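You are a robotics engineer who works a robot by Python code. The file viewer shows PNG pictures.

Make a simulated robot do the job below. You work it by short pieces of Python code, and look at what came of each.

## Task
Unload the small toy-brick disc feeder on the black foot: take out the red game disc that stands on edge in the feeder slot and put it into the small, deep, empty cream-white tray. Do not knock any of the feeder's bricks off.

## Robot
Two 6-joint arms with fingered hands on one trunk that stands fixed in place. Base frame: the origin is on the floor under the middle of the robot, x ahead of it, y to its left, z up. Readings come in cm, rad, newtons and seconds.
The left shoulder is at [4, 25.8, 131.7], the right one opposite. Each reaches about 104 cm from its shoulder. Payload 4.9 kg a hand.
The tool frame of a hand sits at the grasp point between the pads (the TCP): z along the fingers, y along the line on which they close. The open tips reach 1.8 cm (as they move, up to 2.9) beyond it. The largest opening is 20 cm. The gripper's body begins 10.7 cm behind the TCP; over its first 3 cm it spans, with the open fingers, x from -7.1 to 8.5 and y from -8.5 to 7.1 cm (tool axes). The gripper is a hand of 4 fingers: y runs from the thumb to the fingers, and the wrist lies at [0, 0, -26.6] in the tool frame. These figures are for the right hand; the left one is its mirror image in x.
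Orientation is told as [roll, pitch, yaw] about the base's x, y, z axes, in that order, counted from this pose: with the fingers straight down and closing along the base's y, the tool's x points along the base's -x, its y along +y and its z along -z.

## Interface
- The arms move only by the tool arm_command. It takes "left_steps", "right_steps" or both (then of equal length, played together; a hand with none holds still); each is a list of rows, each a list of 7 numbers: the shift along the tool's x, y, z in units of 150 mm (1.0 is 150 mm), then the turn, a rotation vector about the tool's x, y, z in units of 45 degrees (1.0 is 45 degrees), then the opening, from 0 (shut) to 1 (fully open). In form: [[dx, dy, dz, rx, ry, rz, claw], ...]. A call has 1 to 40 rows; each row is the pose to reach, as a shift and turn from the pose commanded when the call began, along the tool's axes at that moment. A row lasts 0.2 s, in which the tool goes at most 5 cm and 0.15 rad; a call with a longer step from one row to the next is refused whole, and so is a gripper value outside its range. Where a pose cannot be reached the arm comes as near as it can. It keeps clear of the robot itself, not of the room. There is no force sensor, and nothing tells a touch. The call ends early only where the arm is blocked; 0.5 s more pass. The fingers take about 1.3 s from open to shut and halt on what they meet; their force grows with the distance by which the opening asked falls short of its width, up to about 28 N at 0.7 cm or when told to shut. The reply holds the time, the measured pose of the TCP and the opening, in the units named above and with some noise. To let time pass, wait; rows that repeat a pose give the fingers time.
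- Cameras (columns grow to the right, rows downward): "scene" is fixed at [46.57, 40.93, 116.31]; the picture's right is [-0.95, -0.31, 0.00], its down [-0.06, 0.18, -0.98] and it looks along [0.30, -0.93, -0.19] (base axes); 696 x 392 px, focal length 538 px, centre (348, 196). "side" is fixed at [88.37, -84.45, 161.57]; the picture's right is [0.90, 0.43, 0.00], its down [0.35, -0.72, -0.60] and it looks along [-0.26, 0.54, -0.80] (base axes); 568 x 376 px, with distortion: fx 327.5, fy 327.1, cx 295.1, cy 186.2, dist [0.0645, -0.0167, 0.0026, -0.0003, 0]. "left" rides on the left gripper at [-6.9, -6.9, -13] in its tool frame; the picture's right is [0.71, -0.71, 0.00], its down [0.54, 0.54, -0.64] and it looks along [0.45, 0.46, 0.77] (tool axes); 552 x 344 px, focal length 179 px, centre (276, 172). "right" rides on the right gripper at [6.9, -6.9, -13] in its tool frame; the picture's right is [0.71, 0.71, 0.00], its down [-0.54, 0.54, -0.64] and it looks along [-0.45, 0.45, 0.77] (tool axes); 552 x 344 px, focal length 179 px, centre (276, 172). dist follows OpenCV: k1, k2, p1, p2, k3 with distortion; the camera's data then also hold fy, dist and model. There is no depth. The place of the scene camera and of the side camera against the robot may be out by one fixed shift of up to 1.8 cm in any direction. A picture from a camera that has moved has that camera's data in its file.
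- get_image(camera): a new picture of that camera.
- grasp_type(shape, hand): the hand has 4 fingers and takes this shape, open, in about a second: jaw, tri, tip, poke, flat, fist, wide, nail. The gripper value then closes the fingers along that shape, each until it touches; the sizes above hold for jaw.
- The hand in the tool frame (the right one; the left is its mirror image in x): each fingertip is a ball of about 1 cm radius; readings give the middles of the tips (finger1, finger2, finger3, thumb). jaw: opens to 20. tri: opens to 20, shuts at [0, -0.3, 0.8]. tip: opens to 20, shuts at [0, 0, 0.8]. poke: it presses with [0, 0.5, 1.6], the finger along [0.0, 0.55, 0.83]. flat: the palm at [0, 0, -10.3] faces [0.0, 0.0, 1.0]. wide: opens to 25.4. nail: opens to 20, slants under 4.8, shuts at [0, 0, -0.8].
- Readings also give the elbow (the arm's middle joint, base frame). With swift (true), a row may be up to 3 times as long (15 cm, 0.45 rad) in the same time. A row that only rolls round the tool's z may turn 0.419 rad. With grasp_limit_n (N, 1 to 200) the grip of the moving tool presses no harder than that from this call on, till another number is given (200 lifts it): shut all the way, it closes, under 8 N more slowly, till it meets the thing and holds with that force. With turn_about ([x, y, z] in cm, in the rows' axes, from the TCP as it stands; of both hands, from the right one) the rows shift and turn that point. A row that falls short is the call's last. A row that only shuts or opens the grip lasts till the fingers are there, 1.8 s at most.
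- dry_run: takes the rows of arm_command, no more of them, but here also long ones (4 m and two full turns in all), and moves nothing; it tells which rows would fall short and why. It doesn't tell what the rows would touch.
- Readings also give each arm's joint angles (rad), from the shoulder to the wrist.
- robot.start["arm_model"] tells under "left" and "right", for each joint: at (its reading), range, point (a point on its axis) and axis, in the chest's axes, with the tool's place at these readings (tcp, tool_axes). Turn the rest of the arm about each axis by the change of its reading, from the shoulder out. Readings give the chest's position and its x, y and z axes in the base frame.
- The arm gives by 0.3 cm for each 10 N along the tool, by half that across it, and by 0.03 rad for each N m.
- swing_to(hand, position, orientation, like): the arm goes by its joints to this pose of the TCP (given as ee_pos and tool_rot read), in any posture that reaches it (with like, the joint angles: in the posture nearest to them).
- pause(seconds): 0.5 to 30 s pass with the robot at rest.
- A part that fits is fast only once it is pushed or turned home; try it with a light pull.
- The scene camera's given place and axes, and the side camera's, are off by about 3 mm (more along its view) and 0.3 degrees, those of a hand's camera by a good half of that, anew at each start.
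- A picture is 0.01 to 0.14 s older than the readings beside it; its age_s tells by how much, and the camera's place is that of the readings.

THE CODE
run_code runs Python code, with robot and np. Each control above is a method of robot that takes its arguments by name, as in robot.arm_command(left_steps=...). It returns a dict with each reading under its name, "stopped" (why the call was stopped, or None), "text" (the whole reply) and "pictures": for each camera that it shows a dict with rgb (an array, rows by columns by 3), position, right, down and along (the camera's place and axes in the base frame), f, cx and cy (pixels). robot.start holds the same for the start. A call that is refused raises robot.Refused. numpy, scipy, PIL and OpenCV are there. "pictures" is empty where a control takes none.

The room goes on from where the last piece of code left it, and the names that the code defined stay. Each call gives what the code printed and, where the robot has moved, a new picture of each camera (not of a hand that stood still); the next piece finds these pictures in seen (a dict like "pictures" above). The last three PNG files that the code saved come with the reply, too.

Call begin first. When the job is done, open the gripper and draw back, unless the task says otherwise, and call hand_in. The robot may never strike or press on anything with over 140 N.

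Request:
begin()

```text
The code runs in /workdir/runs/start0.
time: 0.0
left_ee_pos: [73.36, -3.71, 117.07]
left_tool_rot: [0.001, 0.0, -0.468]
left_width: 19.97
left_shape: jaw
left_fingertips: [[-11.02, 0.04, 0.8], [-0.08, 10.97, 0.81], [10.92, 0.04, 0.81], [0.03, -10.97, 0.83]]
left_joint angles: [1.466, -0.41, 0.0, 0.492, 1.005, -2.583, 2.541]
left_elbow: [38.33, 10.98, 131.17]
right_ee_pos: [48.7, -55.29, 108.97]
right_tool_rot: [0.001, -0.001, -0.47]
right_width: 20.0
right_shape: jaw
right_fingertips: [[10.92, -0.02, 0.77], [-0.06, 10.81, 0.84], [-10.88, -0.02, 0.8], [-0.06, -10.98, 0.88]]
right_joint angles: [-0.211, 1.986, 0.0, 1.778, -1.649, 1.522, 1.794]
right_elbow: [10.32, -60.14, 145.58]
chest position: [-0.06, -0.04, 131.66]
chest axes: [[1.0, 0.0, 0.0], [0.0, 1.0, 0.0], [0.0, 0.0, 1.0]]
at 0 s; pictures: scene, right, left, side
```

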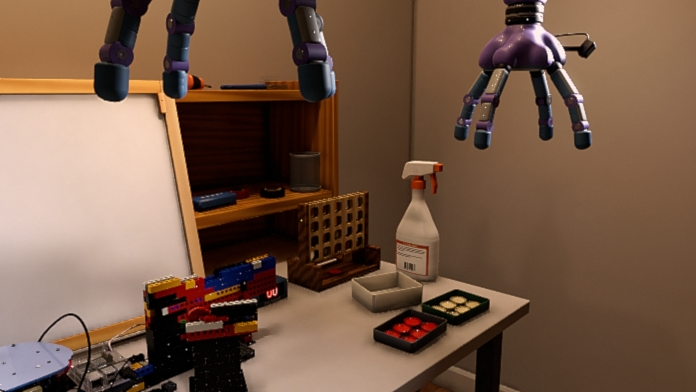

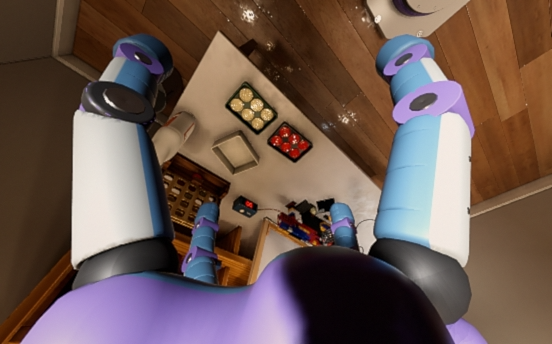

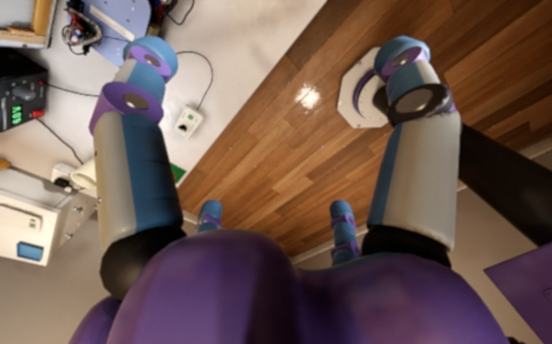

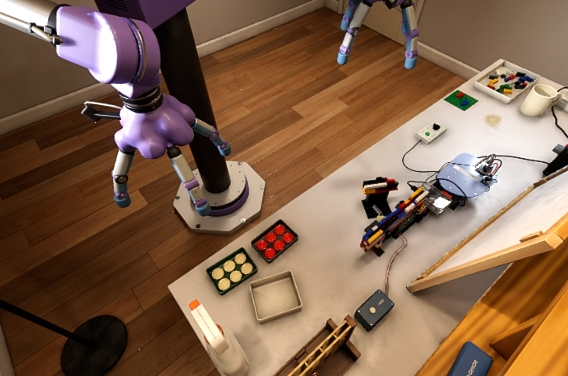

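```python
from PIL import Image
import cv2, json
print(robot.start.keys())
print(robot.start['text'] if 'text' in robot.start else '')
print(robot.start['arm_model'])
P=robot.start['pictures']
for k,v in P.items():
    print(k,{a:(b if a!='rgb' else b.shape) for a,b in v.items()})
def crop(p,box,s,name):
    im=Image.fromarray(p['rgb']).crop(box)
    im=im.resize((im.width*s,im.height*s),Image.BICUBIC); im.save(name)
crop(P['scene'],(120,240,320,392),6,'a.png')
crop(P['side'],(330,150,460,280),8,'b.png')
crop(P['right'],(190,70,390,270),5,'c.png')
```

```text
dict_keys(['stopped', 'text', 'time', 'left_ee_pos', 'left_tool_rot', 'left_width', 'left_shape', 'left_fingertips', 'left_joint angles', 'left_elbow', 'right_ee_pos', 'right_tool_rot', 'right_width', 'right_shape', 'right_fingertips', 'right_joint angles', 'right_elbow', 'chest position', 'chest axes', 'pictures', 'arm_model'])
time: 0.0
left_ee_pos: [73.36, -3.71, 117.07]
left_tool_rot: [0.001, 0.0, -0.468]
left_width: 19.97
left_shape: jaw
left_fingertips: [[-11.02, 0.04, 0.8], [-0.08, 10.97, 0.81], [10.92, 0.04, 0.81], [0.03, -10.97, 0.83]]
left_joint angles: [1.466, -0.41, 0.0, 0.492, 1.005, -2.583, 2.541]
left_elbow: [38.33, 10.98, 131.17]
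right_ee_pos: [48.7, -55.29, 108.97]
right_tool_rot: [0.001, -0.001, -0.47]
right_width: 20.0
right_shape: jaw
right_fingertips: [[10.92, -0.02, 0.77], [-0.06, 10.81, 0.84], [-10.88, -0.02, 0.8], [-0.06, -10.98, 0.88]]
right_joint angles: [-0.211, 1.986, 0.0, 1.778, -1.649, 1.522, 1.794]
right_elbow: [10.32, -60.14, 145.58]
chest position: [-0.06, -0.04, 131.66]
chest axes: [[1.0, 0.0, 0.0], [0.0, 1.0, 0.0], [0.0, 0.0, 1.0]]
{'left': {'at': [1.46573, -0.40998, 0.0, 0.49166, 1.00566, -2.58239, 2.54137], 'range': [[-1.15192, 2.96706], [-0.40143, 2.56563], [0.0, 0.0], [0.03491, 2.51327], [-2.86234, 2.86234], [-2.86234, 2.86234], [-3.00197, 3.00197]], 'point': [[4.0, 18.16, 0.0], [4.0, 25.81, 0.0], [14.21, 21.35, -1.08], [38.38, 10.94, -0.33], [50.36, 5.85, 1.54], [73.45, -3.66, 11.95], [73.44, -3.66, 6.45]], 'axis': [[0.0, -1.0, 0.0], [0.1049, 0.0, 0.9945], [0.0, 0.0, 0.0], [-0.3964, -0.9171, 0.0418], [-0.8536, 0.3514, -0.3846], [-0.858, -0.112, 0.5013], [0.0012, 0.0008, 1.0]], 'slides': [False, False, False, False, False, False, False], 'tcp': [73.41, -3.68, -14.62], 'tool_axes': [[-0.8916, 0.4529, 0.0008], [0.4529, 0.8915, -0.0012], [-0.0012, -0.0008, -1.0]]}, 'right': {'at': [-0.21136, 1.98688, 0.0, 1.77832, -1.64864, 1.5221, 1.7942], 'range': [[-1.15192, 2.96706], [-0.40143, 2.56563], [0.0, 0.0], [0.03491, 2.51327], [-2.86234, 2.86234], [-2.86234, 2.86234], [-3.00197, 3.00197]], 'point': [[4.0, -18.17, 0.0], [4.0, -25.81, 0.0], [4.95, -36.05, 4.42], [10.37, -59.95, 14.06], [23.26, -60.48, 11.53], [48.67, -55.38, 3.78], [48.67, -55.38, -1.72]], 'axis': [[0.0, -1.0, 0.0], [-0.9778, 0.0, 0.2098], [0.0, 0.0, 0.0], [0.1919, 0.4041, 0.8943], [0.9393, 0.1884, -0.2867], [0.2114, 0.8398, -0.5001], [0.0, 0.0001, -1.0]], 'slides': [False, False, False, False, False, False, False],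 'tcp': [48.67, -55.38, -22.79], 'tool_axes': [[-0.8915, 0.453, 0.0001], [0.453, 0.8915, 0.0001], [0.0, 0.0001, -1.0]]}}
scene {'position': array([ 46.57,  40.93, 116.31]), 'right': array([-0.9506, -0.3105,  0.    ]), 'down': array([-0.0595,  0.1822, -0.9815]), 'along': array([ 0.3047, -0.933 , -0.1916]), 'f': 538.5, 'cx': 348.0, 'cy': 196.0, 'age_s': 0.017, 'rgb': (392, 696, 3)}
right {'position': array([ 39.37, -58.46, 121.88]), 'right': array([-3.109e-01,  9.504e-01, -5.000e-04]), 'down': array([0.728 , 0.2385, 0.6428]), 'along': array([ 0.611 ,  0.1996, -0.766 ]), 'f': 179.0, 'cx': 276.0, 'cy': 172.0, 'age_s': 0.024, 'rgb': (344, 552, 3)}
left {'position': array([ 76.45, -12.99, 130.01]), 'right': array([-0.9503, -0.3114,  0.0021]), 'down': array([-0.2378,  0.7297,  0.6412]), 'along': array([-0.2012,  0.6087, -0.7674]), 'f': 179.0, 'cx': 276.0, 'cy': 172.0, 'age_s': 0.035, 'rgb': (344, 552, 3)}
side {'position': array([ 88.37, -84.45, 161.57]), 'right': array([0.9008, 0.4343, 0.    ]), 'down': array([ 0.3461, -0.7178, -0.6041]), 'along': array([-0.2624,  0.5442, -0.7969]), 'f': 327.5, 'cx': 295.1, 'cy': 186.2, 'fy': 327.1, 'dist': array([ 0.0645, -0.0167,  0.0026, -0.0003,  0.    ]), 'model': 'radial', 'age_s': 0.033, 'rgb': (376, 568, 3)}
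at 0 s; pictures: a.png, b.png, c.png
```

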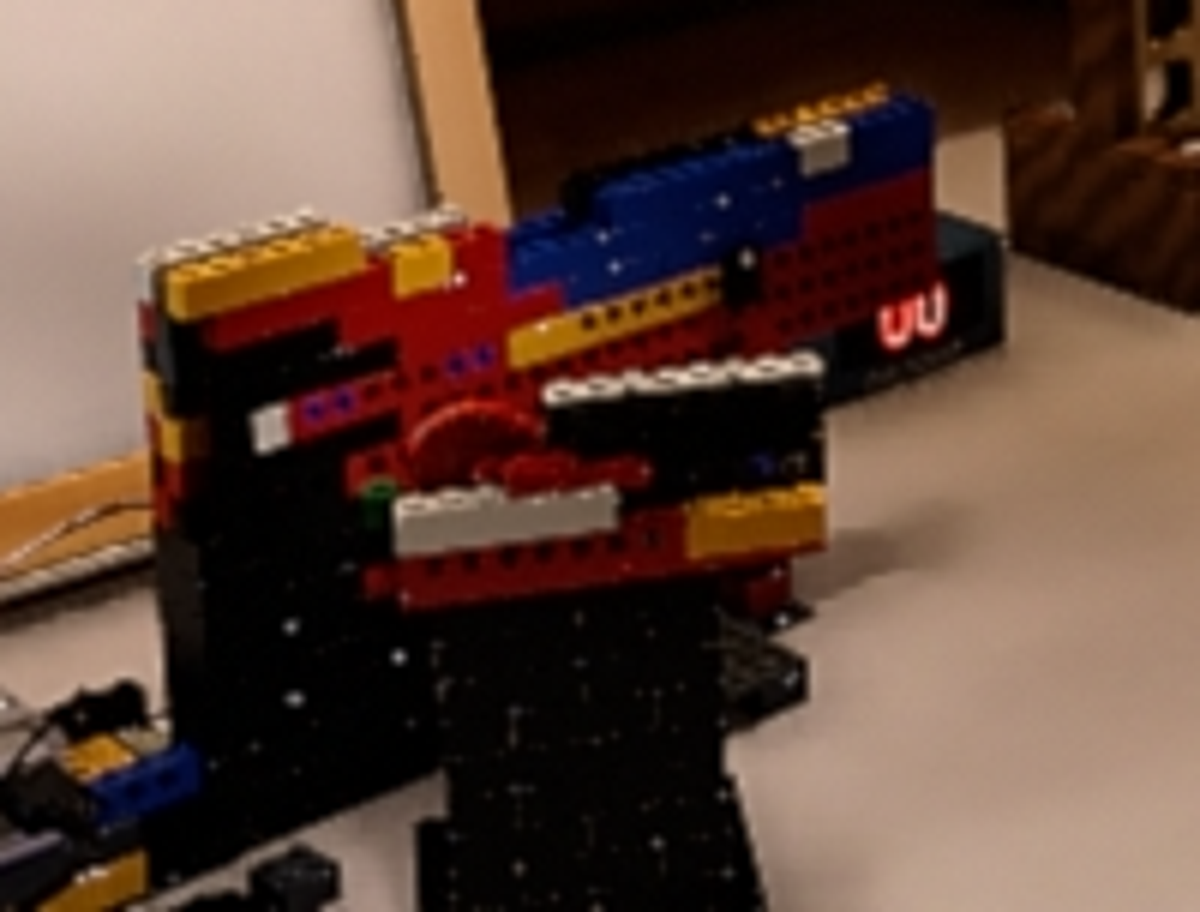

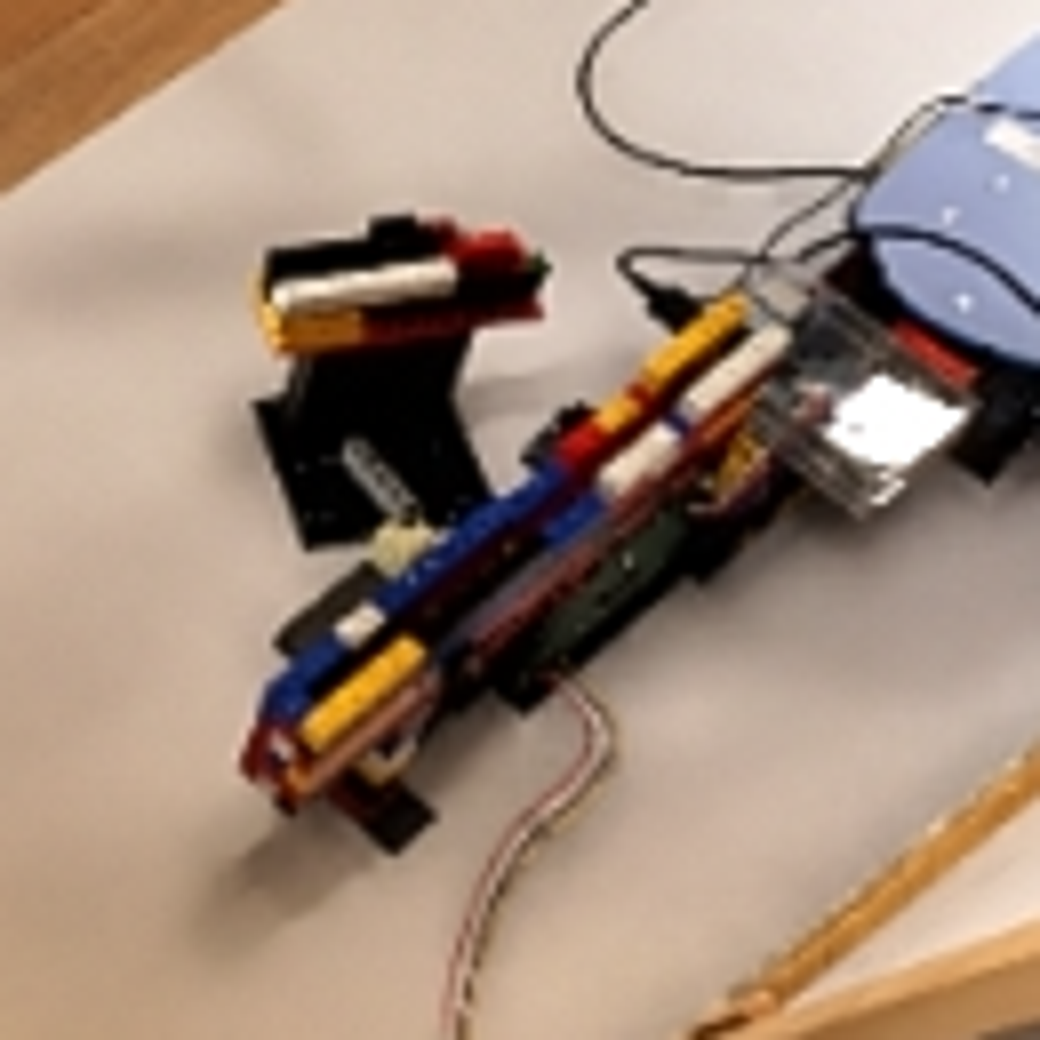

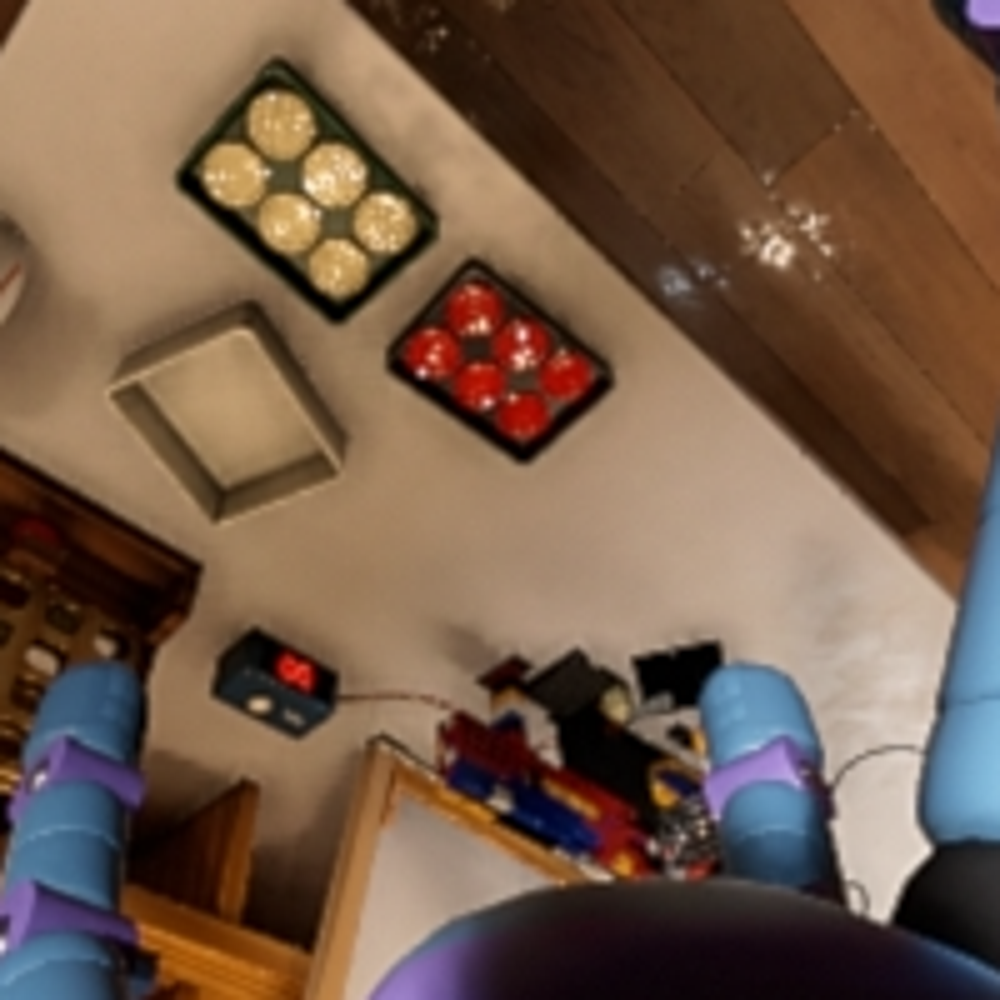

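```python
from scipy.spatial.transform import Rotation as Rot
np.set_printoptions(precision=2,suppress=True)
def ray(p,u,v):
    if 'dist' in p:
        K=np.array([[p['f'],0,p['cx']],[0,p['fy'],p['cy']],[0,0,1]])
        x,y=cv2.undistortPoints(np.array([[[u,v]]],float),K,np.array(p['dist']))[0,0]
    else:
        x=(u-p['cx'])/p['f']; y=(v-p['cy'])/p['f']
    d=np.array(p['along'])+x*np.array(p['right'])+y*np.array(p['down'])
    return np.array(p['position'],float),d/np.linalg.norm(d)
def proj(p,X):
    X=np.atleast_2d(X)-p['position']
    c=np.stack([X@p['right'],X@p['down'],X@p['along']],1)
    if 'dist' in p:
        K=np.array([[p['f'],0,p['cx']],[0,p['fy'],p['cy']],[0,0,1]])
        return cv2.projectPoints(c,np.zeros(3),np.zeros(3),K,np.array(p['dist']))[0][:,0]
    return np.stack([p['cx']+p['f']*c[:,0]/c[:,2],p['cy']+p['f']*c[:,1]/c[:,2]],1)
def tri(*obs):
    A=np.zeros((3,3));b=np.zeros(3);R=[]
    for p,u,v in obs:
        o,d=ray(p,u,v);M=np.eye(3)-np.outer(d,d);A+=M;b+=M@o;R.append((o,M))
    X=np.linalg.solve(A,b)
    return X,[round(float(np.linalg.norm(M@(X-o))),2) for o,M in R]
def onz(p,u,v,z):
    o,d=ray(p,u,v);return o+d*(z-o[2])/d[2]
S,D,Rr=P['scene'],P['side'],P['right']
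print('disc top',tri((S,199.2,307.2),(D,391.2,179.8)))
print('white L',tri((S,120+548/6,240+390/6),(D,330+452/8,150+270/8)))
print('white R',tri((S,120+818/6,240+360/6),(D,330+278/8,150+295/8)))
print('green',tri((S,120+378/6,240+490/6),(D,330+540/8,150+262/8)))
print('big yellow L',tri((S,120+172/6,240+270/6),(D,330+742/8,150+298/8)))
print('table corner',tri((S,529,300),(D,168,286),(Rr,218,31)))
crop(S,(330,250,510,370),6,'a.png')
crop(D,(190,205,330,335),7,'b.png')
```

```text
disc top (array([ 87.82, -19.31,  86.97]), [0.05, 0.05])
white L (array([ 87.01, -21.07,  86.7 ]), [0.05, 0.05])
white R (array([ 81.84, -24.79,  86.66]), [0.11, 0.11])
green (array([ 89.72, -18.02,  85.13]), [0.0, 0.0])
big yellow L (array([ 96.33, -19.84,  88.99]), [0.11, 0.11])
table corner (array([ 43.94, -69.68,  74.41]), [0.32, 0.41, 0.61])
at 0 s; pictures: a.png, b.png
```

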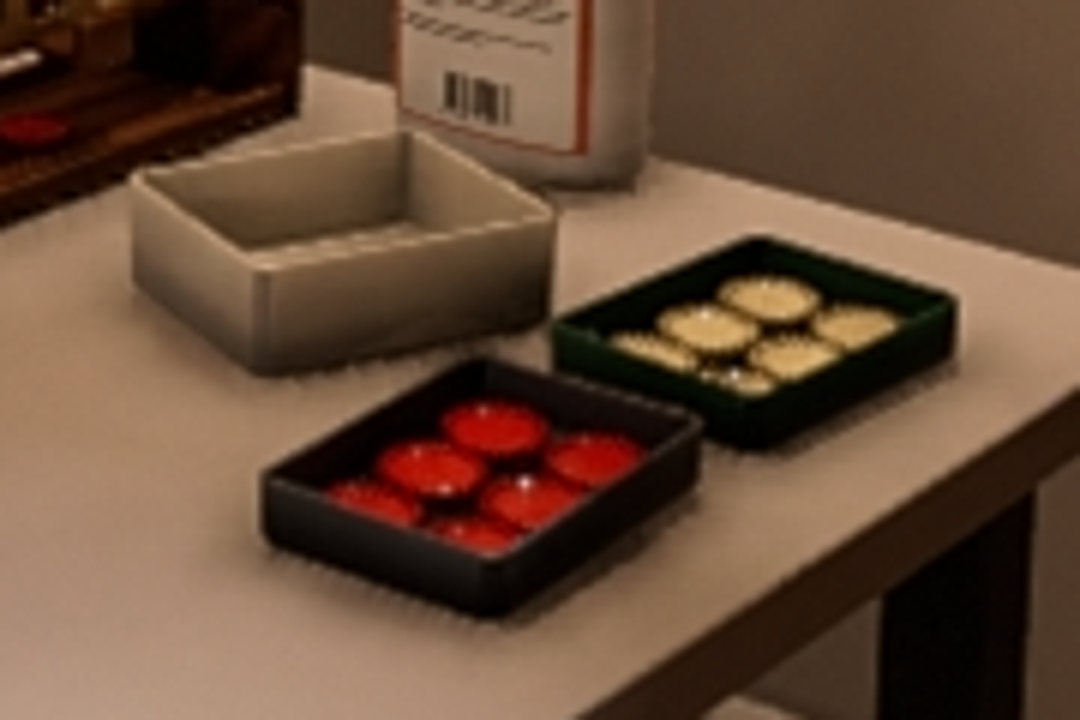

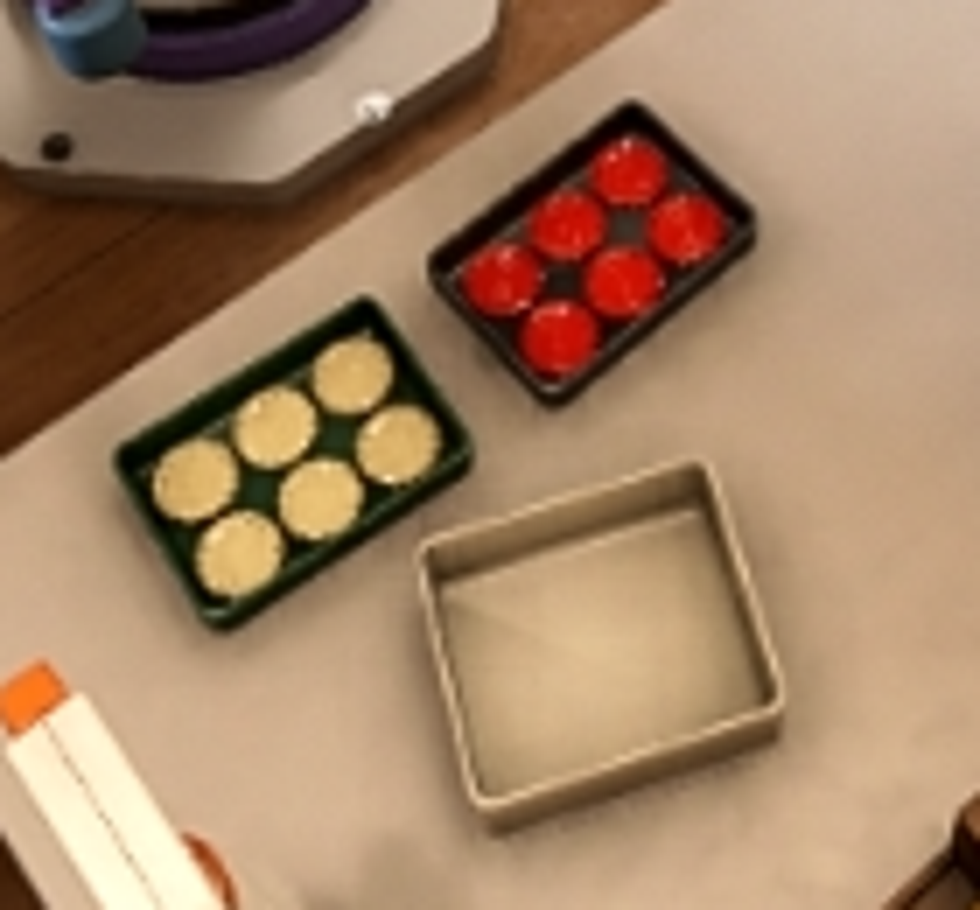

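```python
sc=lambda u,v:(S,330+u/6,250+v/6); sd=lambda u,v:(D,190+u/7,205+v/7)
T=[]
for a,b in [((262,272),(703,462)),((135,178),(783,708)),((405,135),(483,808)),((555,210),(420,548))]:
    X,e=tri(sc(*a),sd(*b));T.append(X);print(X,e)
T=np.array(T);print(T.mean(0))
print('bottom',tri(sc(135,285),sd(778,738)))
for a,b in [((490,430),(560,338)),((430,470),(622,283)),((595,457),(503,280))]:
    print('disc',tri(sc(*a),sd(*b)))
print('big blue end',tri((S,120+925/6,240+100/6),(D,330+275/8,150+715/8)))
print('bottle top',tri((S,440,166),(D,194.5,303)))
print('board top corner', onz(D,408,289,74.5))
crop(S,(0,60,350,392),3,'a.png')
crop(D,(300,100,568,376),4,'b.png')
```

```text
[ 72.11 -53.4   77.88] [0.09, 0.09]
[ 78.64 -60.34  77.91] [0.02, 0.02]
[ 70.75 -67.83  77.86] [0.1, 0.1]
[ 64.14 -61.02  78.18] [0.04, 0.04]
[ 71.41 -60.65  77.96]
bottom (array([ 78.54, -60.25,  74.04]), [0.09, 0.09])
disc (array([ 63.98, -50.14,  75.02]), [0.11, 0.11])
disc (array([ 65.12, -46.85,  75.01]), [0.11, 0.11])
disc (array([ 60.61, -48.93,  75.15]), [0.08, 0.08])
big blue end (array([ 87.05, -41.48,  87.68]), [0.09, 0.09])
bottle top (array([ 63.4 , -74.71, 100.44]), [0.07, 0.07])
board top corner [101.72 -42.87  74.5 ]
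at 0 s; pictures: a.png, b.png
```

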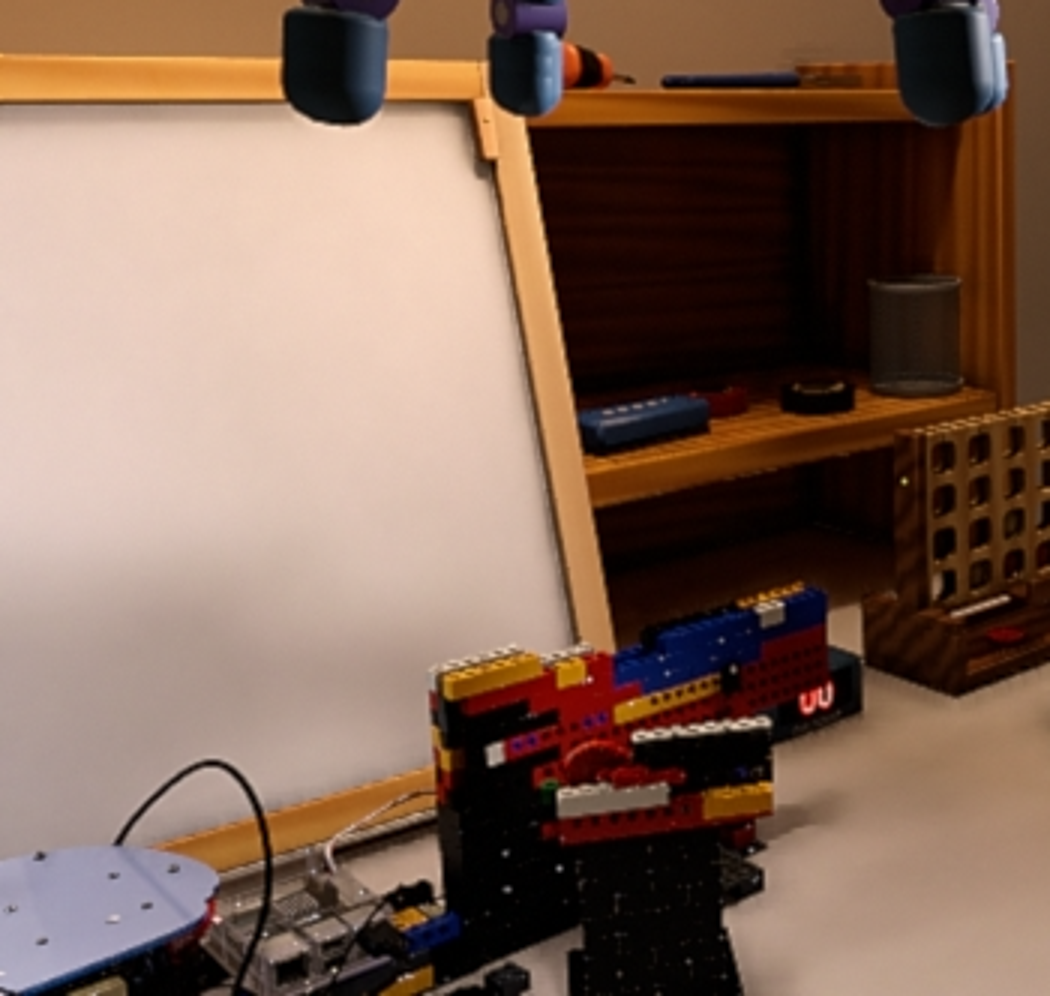

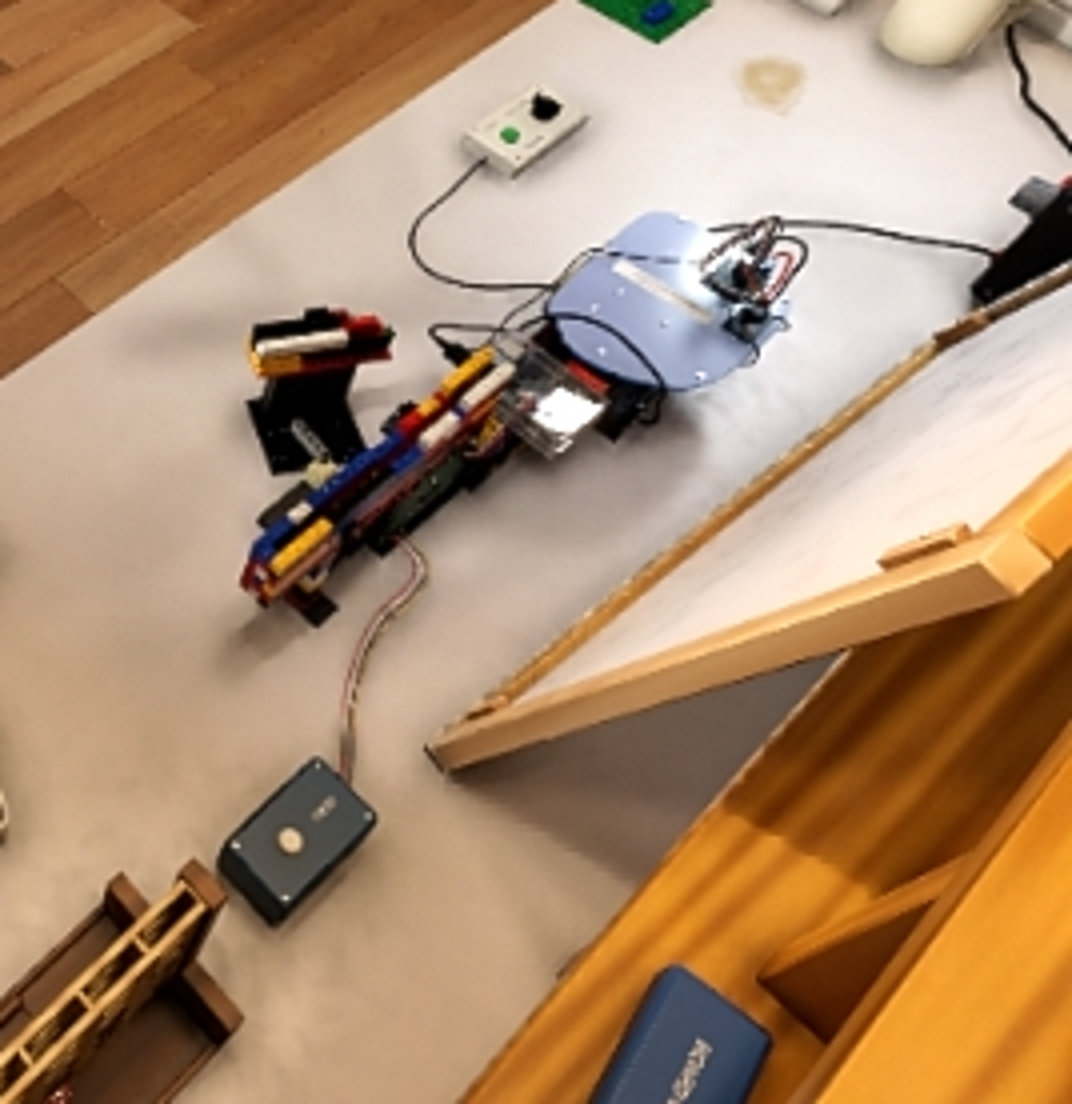

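```python
r=robot.grasp_type(shape='tip',hand='right');print(r['text'])
for c in [0.5,0.25,0.15,0.1,0.0]:
    r=robot.arm_command(right_steps=[[0,0,0,0,0,0,c]]*2);print(c,r['right_width'],r['right_fingertips'])
r=robot.arm_command(right_steps=[[0,0,0,0,0,0,0.15]]*2)
print(r['pictures'].keys())
```

```text
time: 0.9
left_ee_pos: [73.36, -3.71, 117.07]
left_tool_rot: [0.001, 0.0, -0.468]
left_width: 19.97
left_shape: jaw
left_fingertips: [[-11.02, 0.04, 0.8], [-0.08, 10.97, 0.81], [10.92, 0.04, 0.81], [0.03, -10.97, 0.83]]
left_joint angles: [1.466, -0.41, 0.0, 0.492, 1.005, -2.583, 2.541]
left_elbow: [38.35, 10.85, 131.22]
right_ee_pos: [48.7, -55.29, 108.98]
right_tool_rot: [0.001, -0.001, -0.47]
right_width: 20.0
right_shape: tip
right_fingertips: [[14.43, -0.01, -1.19], [-0.06, 10.81, 0.84], [-14.36, 0.08, -1.19], [-0.06, -10.98, 0.88]]
right_joint angles: [-0.211, 1.986, 0.0, 1.778, -1.649, 1.522, 1.794]
right_elbow: [10.32, -60.14, 145.58]
chest position: [-0.06, -0.04, 131.66]
chest axes: [[1.0, 0.0, 0.0], [0.0, 1.0, 0.0], [0.0, 0.0, 1.0]]
0.5 10.04 [[14.46, 0.03, -1.21], [-0.08, 5.93, 0.83], [-14.64, -0.02, -1.28], [-0.03, -5.92, 0.81]]
0.25 4.95 [[14.63, 0.02, -1.34], [-0.01, 3.47, 0.81], [-14.64, -0.02, -1.28], [0.05, -3.44, 0.82]]
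0.15 2.77 [[14.14, -0.06, -0.98], [0.0, 1.19, 0.25], [-14.13, -0.01, -0.88], [-0.01, -1.71, 0.47]]
0.1 1.93 [[14.18, -0.01, -1.01], [0.0, 1.9, 0.81], [-14.66, -0.01, -1.31], [-0.03, -1.94, 0.77]]
0.0 0.0 [[12.88, 0.1, 0.02], [0.03, 0.52, 0.76], [-13.3, 0.07, -0.35], [-0.02, -0.48, 0.75]]
dict_keys([])
at 11 s; pictures: scene, right, side
```

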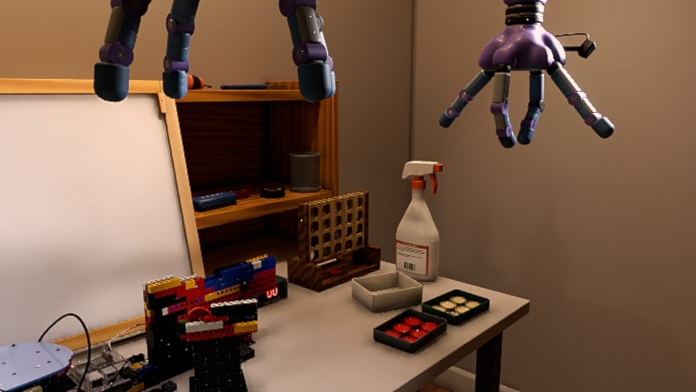

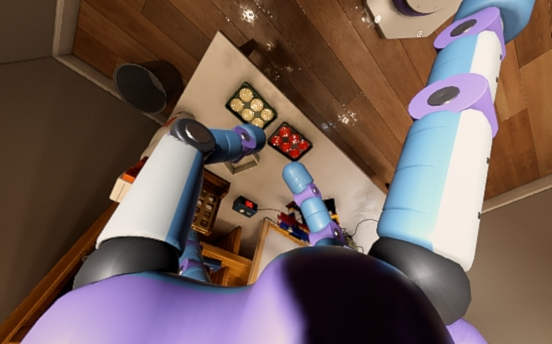

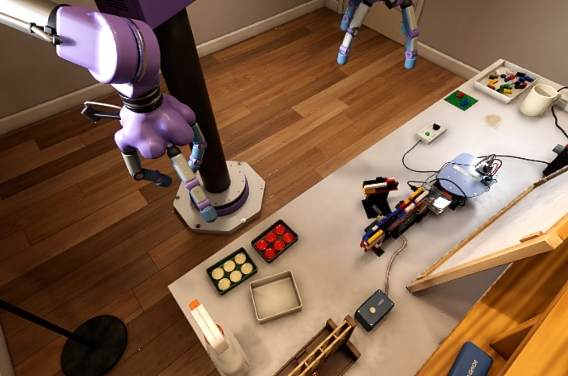

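```python
print(r['right_width'],r['right_fingertips'])
r=robot.pause(seconds=1);print(r['right_width'],r['right_fingertips'])
AM=robot.start['arm_model'];CH=np.array(robot.start['chest position'])
R0=np.diag([-1.,1,-1])
def rpy2R(rpy): return Rot.from_euler('xyz',rpy).as_matrix()@R0
def R2rpy(R): return Rot.from_matrix(R@R0.T).as_euler('xyz')
print(rpy2R(r['right_tool_rot']).T, AM['right']['tool_axes'])
def fk(q,h='right'):
    m=AM[h];R=np.eye(3);t=np.zeros(3);pts=[]
    for i in range(7):
        a=np.array(m['axis'][i]);p=np.array(m['point'][i])
        pts.append(R@p+t+CH)
        if np.linalg.norm(a)<.5: continue
        Ri=Rot.from_rotvec(a/np.linalg.norm(a)*(q[i]-m['at'][i])).as_matrix()
        t=t+R@(p-Ri@p);R=R@Ri
    return R@np.array(m['tcp'])+t+CH,R@np.array(m['tool_axes']).T,np.array(pts)
print(fk(r['right_joint angles']))
print(fk(r['left_joint angles'],'left'))
crop(seen['scene'],(420,0,640,170),5,'a.png')
crop(seen['right'],(150,90,380,270),4,'b.png')
```

```text
2.93 [[14.37, 0.03, -1.13], [0.03, 2.49, 0.78], [-14.57, -0.03, -1.36], [0.0, -2.46, 0.73]]
2.93 [[14.37, 0.03, -1.13], [0.03, 2.49, 0.78], [-14.57, -0.03, -1.36], [0.0, -2.46, 0.73]]
[[-0.89  0.45 -0.  ]
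 [ 0.45  0.89  0.  ]
 [ 0.    0.   -1.  ]] [[-0.8915, 0.453, 0.0001], [0.453, 0.8915, 0.0001], [0.0, 0.0001, -1.0]]
(array([ 48.62, -55.43, 108.87]), array([[-0.89,  0.45,  0.  ],
       [ 0.45,  0.89,  0.  ],
       [-0.  ,  0.  , -1.  ]]), array([[  3.94, -18.21, 131.66],
       [  3.94, -25.85, 131.66],
       [  4.89, -36.09, 136.07],
       [ 10.3 , -60.  , 145.69],
       [ 23.19, -60.54, 143.17],
       [ 48.61, -55.44, 135.44],
       [ 48.61, -55.44, 129.94]]))
(array([ 73.36,  -3.69, 117.07]), array([[-0.89,  0.45, -0.  ],
       [ 0.45,  0.89,  0.  ],
       [ 0.  , -0.  , -1.  ]]), array([[  3.94,  18.12, 131.66],
       [  3.94,  25.77, 131.66],
       [ 14.15,  21.31, 130.58],
       [ 38.32,  10.9 , 131.34],
       [ 50.3 ,   5.81, 133.22],
       [ 73.38,  -3.7 , 143.64],
       [ 73.38,  -3.69, 138.14]]))
at 12 s; pictures: scene, side, a.png, b.png
```

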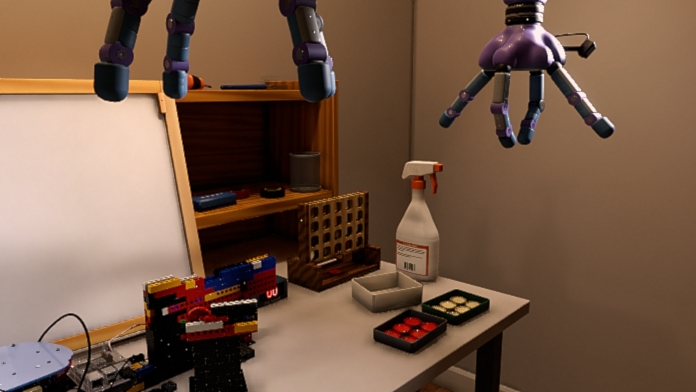

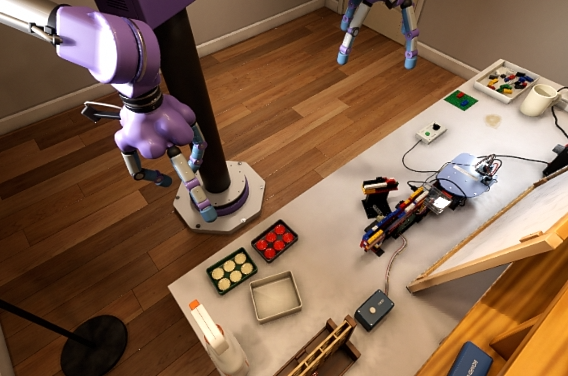

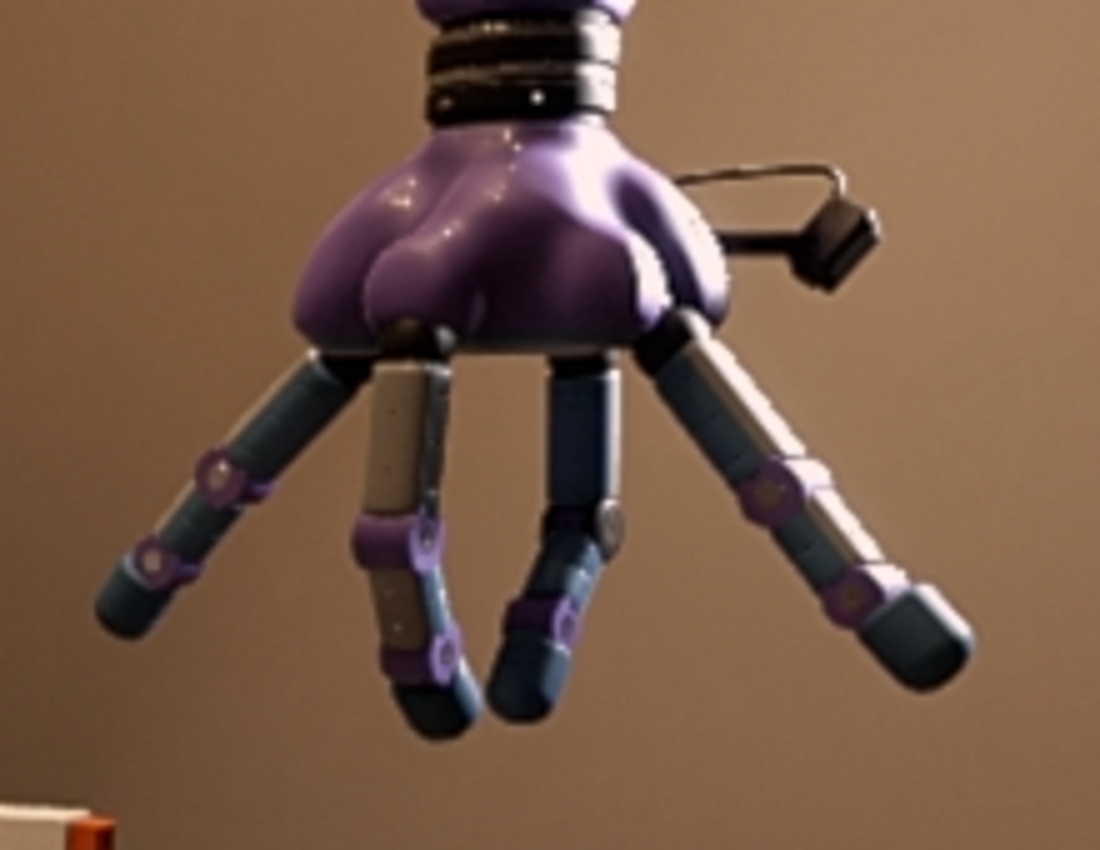

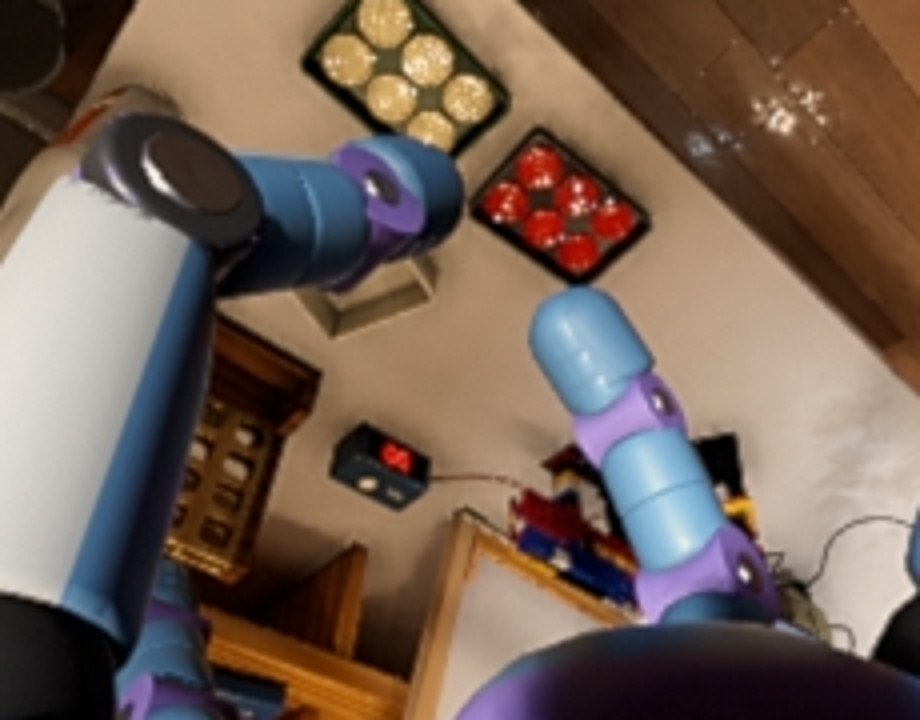

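```python
from scipy.optimize import least_squares
IDX=[0,1,3,4,5,6]
def ik(p,R,h='right',q0=None):
    m=AM[h];lo=np.array(m['range'])[IDX,0];hi=np.array(m['range'])[IDX,1]
    q0=np.array(m['at'] if q0 is None else q0)
    def f(x):
        q=np.zeros(7);q[IDX]=x;a,B,_=fk(q,h)
        return np.r_[a-p,30*Rot.from_matrix(B@R.T).as_rotvec()]
    s=least_squares(f,np.clip(q0[IDX],lo+1e-3,hi-1e-3),bounds=(lo,hi))
    q=np.zeros(7);q[IDX]=s.x
    return q,np.linalg.norm(s.fun)
th=np.radians(35.7)
U=np.array([np.cos(th),np.sin(th),0]);N=np.array([-np.sin(th),np.cos(th),0]);Z=np.array([0,0,1.])
def ori(a,b=0,flip=False):
    # y along N, fingers lean by a toward +U, then by b toward -N
    z=-Z*np.cos(np.radians(a))+U*np.sin(np.radians(a));y=N*(-1 if flip else 1)
    R=np.stack([np.cross(y,z),y,z],1)
    return Rot.from_rotvec(-np.radians(b)*U).as_matrix()@R
G=np.array([87.8,-19.3,87.2])
for h in ['right','left']:
  for a in [0,15,20,25,30,35,40,50]:
    for fl in [False,True]:
        q,e=ik(G,ori(a,0,fl),h)
        sh=np.array([4,-25.8 if h=='right' else 25.8,131.7])
        print(h,a,fl,q,round(e,2),round(np.linalg.norm(G-26.6*ori(a)[:,2]-sh),1))
```

```text
right 0 False [-0.96  2.57  0.    1.6  -2.31 -0.43  3.  ] 33.49 85.9
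right 0 True [-0.96  2.57  0.    1.59  0.53  0.45  2.87] 33.48 85.9
right 15 False [-0.99  2.57  0.    1.59 -1.99 -0.49  2.73] 29.65 80.5
right 15 True [-0.99  2.57  0.    1.59  0.9   0.49  2.48] 29.66 80.5
right 20 False [-1.01  2.57  0.    1.59 -1.87 -0.52  2.63] 28.51 78.9
right 20 True [-1.01  2.57  0.    1.59  1.    0.52  2.37] 28.52 78.9
right 25 False [-1.02  2.57  0.    1.58 -1.76 -0.56  2.54] 27.44 77.4
right 25 True [-1.02  2.57  0.    1.58  1.09  0.56  2.26] 27.45 77.4
right 30 False [-1.04  2.57  0.    1.58 -1.66 -0.6   2.47] 26.46 76.1
right 30 True [-1.04  2.57  0.    1.58  1.17  0.6   2.16] 26.47 76.1
right 35 False [-1.05  2.57  0.    1.58 -1.57 -0.65  2.4 ] 25.58 75.0
right 35 True [-1.05  2.57  0.    1.58  1.23  0.65  2.07] 25.59 75.0
right 40 False [-1.07  2.57  0.    1.57 -1.49 -0.7   2.35] 24.8 74.0
right 40 True [-1.07  2.57  0.    1.57  1.29  0.7   1.99] 24.81 74.0
right 50 False [ 0.74  0.08  0.    0.86 -2.76  1.12  0.39] 0.0 72.8
right 50 True [-1.11  2.57  0.    1.56  1.36  0.81  1.86] 23.58 72.8
left 0 False [ 1.25 -0.4   0.    0.14  0.38 -1.32  2.92] 15.96 96.8
left 0 True [ 1.25 -0.4   0.    0.14  0.38 -1.32 -0.22] 15.97 96.8
left 15 False [ 1.24 -0.4   0.    0.13  0.2  -1.18  2.88] 16.0 94.2
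left 15 True [ 1.24 -0.4   0.    0.13  0.2  -1.18 -0.26] 16.01 94.2
left 20 False [ 1.24 -0.4   0.    0.12  0.13 -1.13  2.87] 16.34 93.6
left 20 True [ 1.24 -0.4   0.    0.12  0.13 -1.13 -0.28] 16.34 93.6
left 25 False [ 1.23 -0.4   0.    0.11  0.06 -1.07  2.86] 16.81 93.1
left 25 True [ 1.23 -0.4   0.    0.11  0.06 -1.07 -0.28] 16.82 93.1
left 30 False [ 1.22 -0.4   0.    0.11 -0.03 -1.01  2.85] 17.4 92.6
left 30 True [ 1.22 -0.4   0.    0.11 -0.02 -1.01 -0.29] 17.41 92.6
left 35 False [ 1.21 -0.4   0.    0.1  -0.11 -0.95  2.86] 18.08 92.4
left 35 True [ 1.21 -0.4   0.    0.1  -0.11 -0.95 -0.29] 18.09 92.4
left 40 False [ 1.2  -0.4   0.    0.09 -0.22 -0.88  2.87] 18.83 92.2
left 40 True [ 1.2  -0.4   0.    0.09 -0.22 -0.88 -0.27] 18.84 92.2
left 50 False [ 1.16 -0.4   0.    0.08 -0.49 -0.73  2.94] 20.39 92.3
left 50 True [ 1.16 -0.4   0.    0.08 -0.49 -0.73 -0.2 ] 20.39 92.3
at 12 s; pictures: none, as the robot has not moved
```

```python
seeds=[[0.74,0.08,0,0.86,-2.7,1.12,0.39],[0.74,0.08,0,0.86,0.4,-1.12,0.39],[1.2,0.3,0,0.5,0,-1.2,2],[1.2,0.3,0,0.5,0,-1.2,-2],[0.5,1.2,0,0.5,-1.6,1.2,1],[0.5,1.2,0,0.5,1.6,-1.2,-1],[1.0,0.5,0,0.5,-2,1.2,-2],[1.0,0.5,0,0.5,2,1.2,2]]
def ikall(p,R,h='right'):
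    out=[]
    for s in seeds:
        q,e=ik(p,R,h,s)
        if not any(np.abs(q-o[0]).max()<.05 for o in out): out.append((q,e))
    out.sort(key=lambda o:o[1]);return out
for a in [0,10,15,20,25,30,35,40]:
    o=ikall(G,ori(a))
    print(a,[(q,round(e,2)) for q,e in o[:2]])
for b in [-20,-10,10,20,30]:
  for a in [10,20]:
    o=ikall(G,ori(a,b))
    print(a,b,ori(a,b)[:,2],[(q,round(e,2)) for q,e in o[:1]])
```

```text
0 [(array([ 1.26, -0.08,  0.  ,  0.17,  0.43, -1.54, -1.67]), np.float64(6.56)), (array([ 1.26, -0.08,  0.  ,  0.17,  2.67,  1.54,  0.57]), np.float64(6.56))]
10 [(array([ 1.25, -0.05,  0.  ,  0.17,  0.49, -1.41, -1.76]), np.float64(3.79)), (array([ 1.25, -0.05,  0.  ,  0.17,  2.82,  1.41,  0.57]), np.float64(3.79))]
15 [(array([ 1.24, -0.03,  0.  ,  0.17,  0.53, -1.35, -1.82]), np.float64(2.48)), (array([ 1.2 , -0.04,  0.  ,  0.24,  2.86,  1.4 ,  0.56]), np.float64(2.57))]
20 [(array([ 1.23, -0.02,  0.  ,  0.17,  0.57, -1.29, -1.89]), np.float64(1.23)), (array([ 1.1 , -0.04,  0.  ,  0.43,  2.86,  1.45,  0.54]), np.float64(2.28))]
25 [(array([ 1.22,  0.  ,  0.  ,  0.17,  0.63, -1.22, -1.96]), np.float64(0.07)), (array([ 1.  , -0.04,  0.  ,  0.61,  2.86,  1.47,  0.54]), np.float64(3.0))]
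30 [(array([ 1.01,  0.02,  0.  ,  0.53,  0.72, -1.33, -1.92]), np.float64(0.0)), (array([ 1.24,  0.05,  0.  ,  0.03, -2.86,  1.04,  0.34]), np.float64(3.34))]
35 [(array([ 0.92,  0.03,  0.  ,  0.66,  0.78, -1.31, -1.95]), np.float64(0.0)), (array([ 1.24,  0.04,  0.  ,  0.03, -2.86,  1.02,  0.35]), np.float64(2.03))]
40 [(array([ 0.85,  0.05,  0.  ,  0.75,  0.85, -1.26, -2.  ]), np.float64(0.0)), (array([ 0.9 ,  0.07,  0.  ,  0.63, -2.86,  1.19,  0.37]), np.float64(1.97))]
10 -20 [-0.06  0.37 -0.93] [(array([ 1.24,  0.03,  0.  ,  0.17,  0.86, -1.58, -1.77]), np.float64(7.8))]
20 -20 [ 0.09  0.46 -0.88] [(array([ 1.22,  0.06,  0.  ,  0.17,  0.94, -1.47, -1.87]), np.float64(5.32))]
10 -10 [ 0.04  0.24 -0.97] [(array([ 1.25, -0.  ,  0.  ,  0.17,  0.68, -1.5 , -1.78]), np.float64(5.72))]
20 -10 [ 0.18  0.33 -0.93] [(array([ 1.23,  0.02,  0.  ,  0.17,  0.76, -1.38, -1.89]), np.float64(3.21))]
10 10 [ 0.24 -0.04 -0.97] [(array([ 1.24, -0.09,  0.  ,  0.17,  0.28, -1.33, -1.72]), np.float64(2.09))]
20 10 [ 0.37  0.07 -0.93] [(array([ 1.08, -0.06,  0.  ,  0.43,  2.79,  1.34,  0.59]), np.float64(0.0))]
10 20 [ 0.34 -0.17 -0.93] [(array([ 1.22, -0.14,  0.  ,  0.17,  0.05, -1.26, -1.65]), np.float64(0.71))]
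20 20 [ 0.47 -0.06 -0.88] [(array([ 0.94, -0.12,  0.  ,  0.67,  0.19, -1.34, -1.76]), np.float64(0.0))]
10 30 [ 0.43 -0.3  -0.85] [(array([ 1.09, -0.19,  0.  ,  0.35, -0.16, -1.28, -1.57]), np.float64(0.0))]
20 30 [ 0.55 -0.18 -0.81] [(array([ 0.84, -0.17,  0.  ,  0.79,  2.39,  1.27,  0.68]), np.float64(0.0))]
at 12 s; pictures: none, as the robot has not moved
```

```python
last={'r':r}
cur={h:(np.array(r[h+'_ee_pos']),rpy2R(r[h+'_tool_rot'])) for h in ['left','right']}
claw={'left':1.0,'right':0.15}
def rows_to(h,p,R,c=None,step=3.0,rstep=0.1,start=None,base=None):
    pb,Rb=cur[h] if base is None else base
    p0,Ra=(pb,Rb) if start is None else start
    c=claw[h] if c is None else c
    rv=Rot.from_matrix(Ra.T@R).as_rotvec()
    n=int(max(1,np.ceil(np.linalg.norm(p-p0)/step),np.ceil(np.linalg.norm(rv)/rstep)))
    rows=[]
    for i in range(1,n+1):
        pi=p0+(p-p0)*i/n;Ri=Ra@Rot.from_rotvec(rv*i/n).as_matrix()
        rows.append([*map(float,Rb.T@(pi-pb)/15),*map(float,Rot.from_matrix(Rb.T@Ri).as_rotvec()/(np.pi/4)),float(c)])
    return rows
def rep(r,h='right'):
    last['r']=r
    print(h,'pos',r[h+'_ee_pos'],'rot',r[h+'_tool_rot'],'w',r[h+'_width'],'q',r[h+'_joint angles'],'stopped',r['stopped'])
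def move(h,p,R=None,c=None,step=3.0,rstep=0.1,**kw):
    p=np.array(p,float);R=cur[h][1] if R is None else R
    rows=rows_to(h,p,R,c,step,rstep)
    r=robot.arm_command(**{h+'_steps':rows},**kw)
    if c is not None: claw[h]=c
    m=np.array(r[h+'_ee_pos'])
    if r['stopped'] or np.linalg.norm(m-p)>0.7:
        print('!! off target',m-p,r['text']);cur[h]=(m,rpy2R(r[h+'_tool_rot']))
    else: cur[h]=(p,R)
    rep(r,h);return r
def dry(h,p,R):
    r=robot.dry_run(**{h+'_steps':rows_to(h,np.array(p,float),R)});print(r['text'])
dry('left',[68,14,122],cur['left'][1])
dry('right',G+[0,0,14],ori(35))
```

```text
left hand would fall short: row 2, 3, 4, 5, 6, 7 (row 2: joint 2, 5 at its end (1 is at the shoulder); short by 2.9 cm and 0.0 rad; no clear posture reaches the last pose from here)
left fingertips at the last pose, as now bent (base frame): [[77.9, 9.1, 121.2], [73.1, 23.9, 121.2], [58.3, 19.0, 121.2], [63.1, 4.2, 121.2]]
right hand would fall short: row 7, 8, 9, 10, 11, 12, 13, 14, 15, 16, 17, 18 (row 7: joint 2 at its end (1 is at the shoulder); short by 3.2 cm and 0.07 rad; another posture of the arm reaches the last pose)
right fingertips at the last pose, as now bent (base frame): [[77.7, -26.6, 93.7], [86.7, -17.1, 100.4], [96.9, -12.8, 110.5], [89.6, -21.2, 100.4]]
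at 12 s; pictures: scene, side
```

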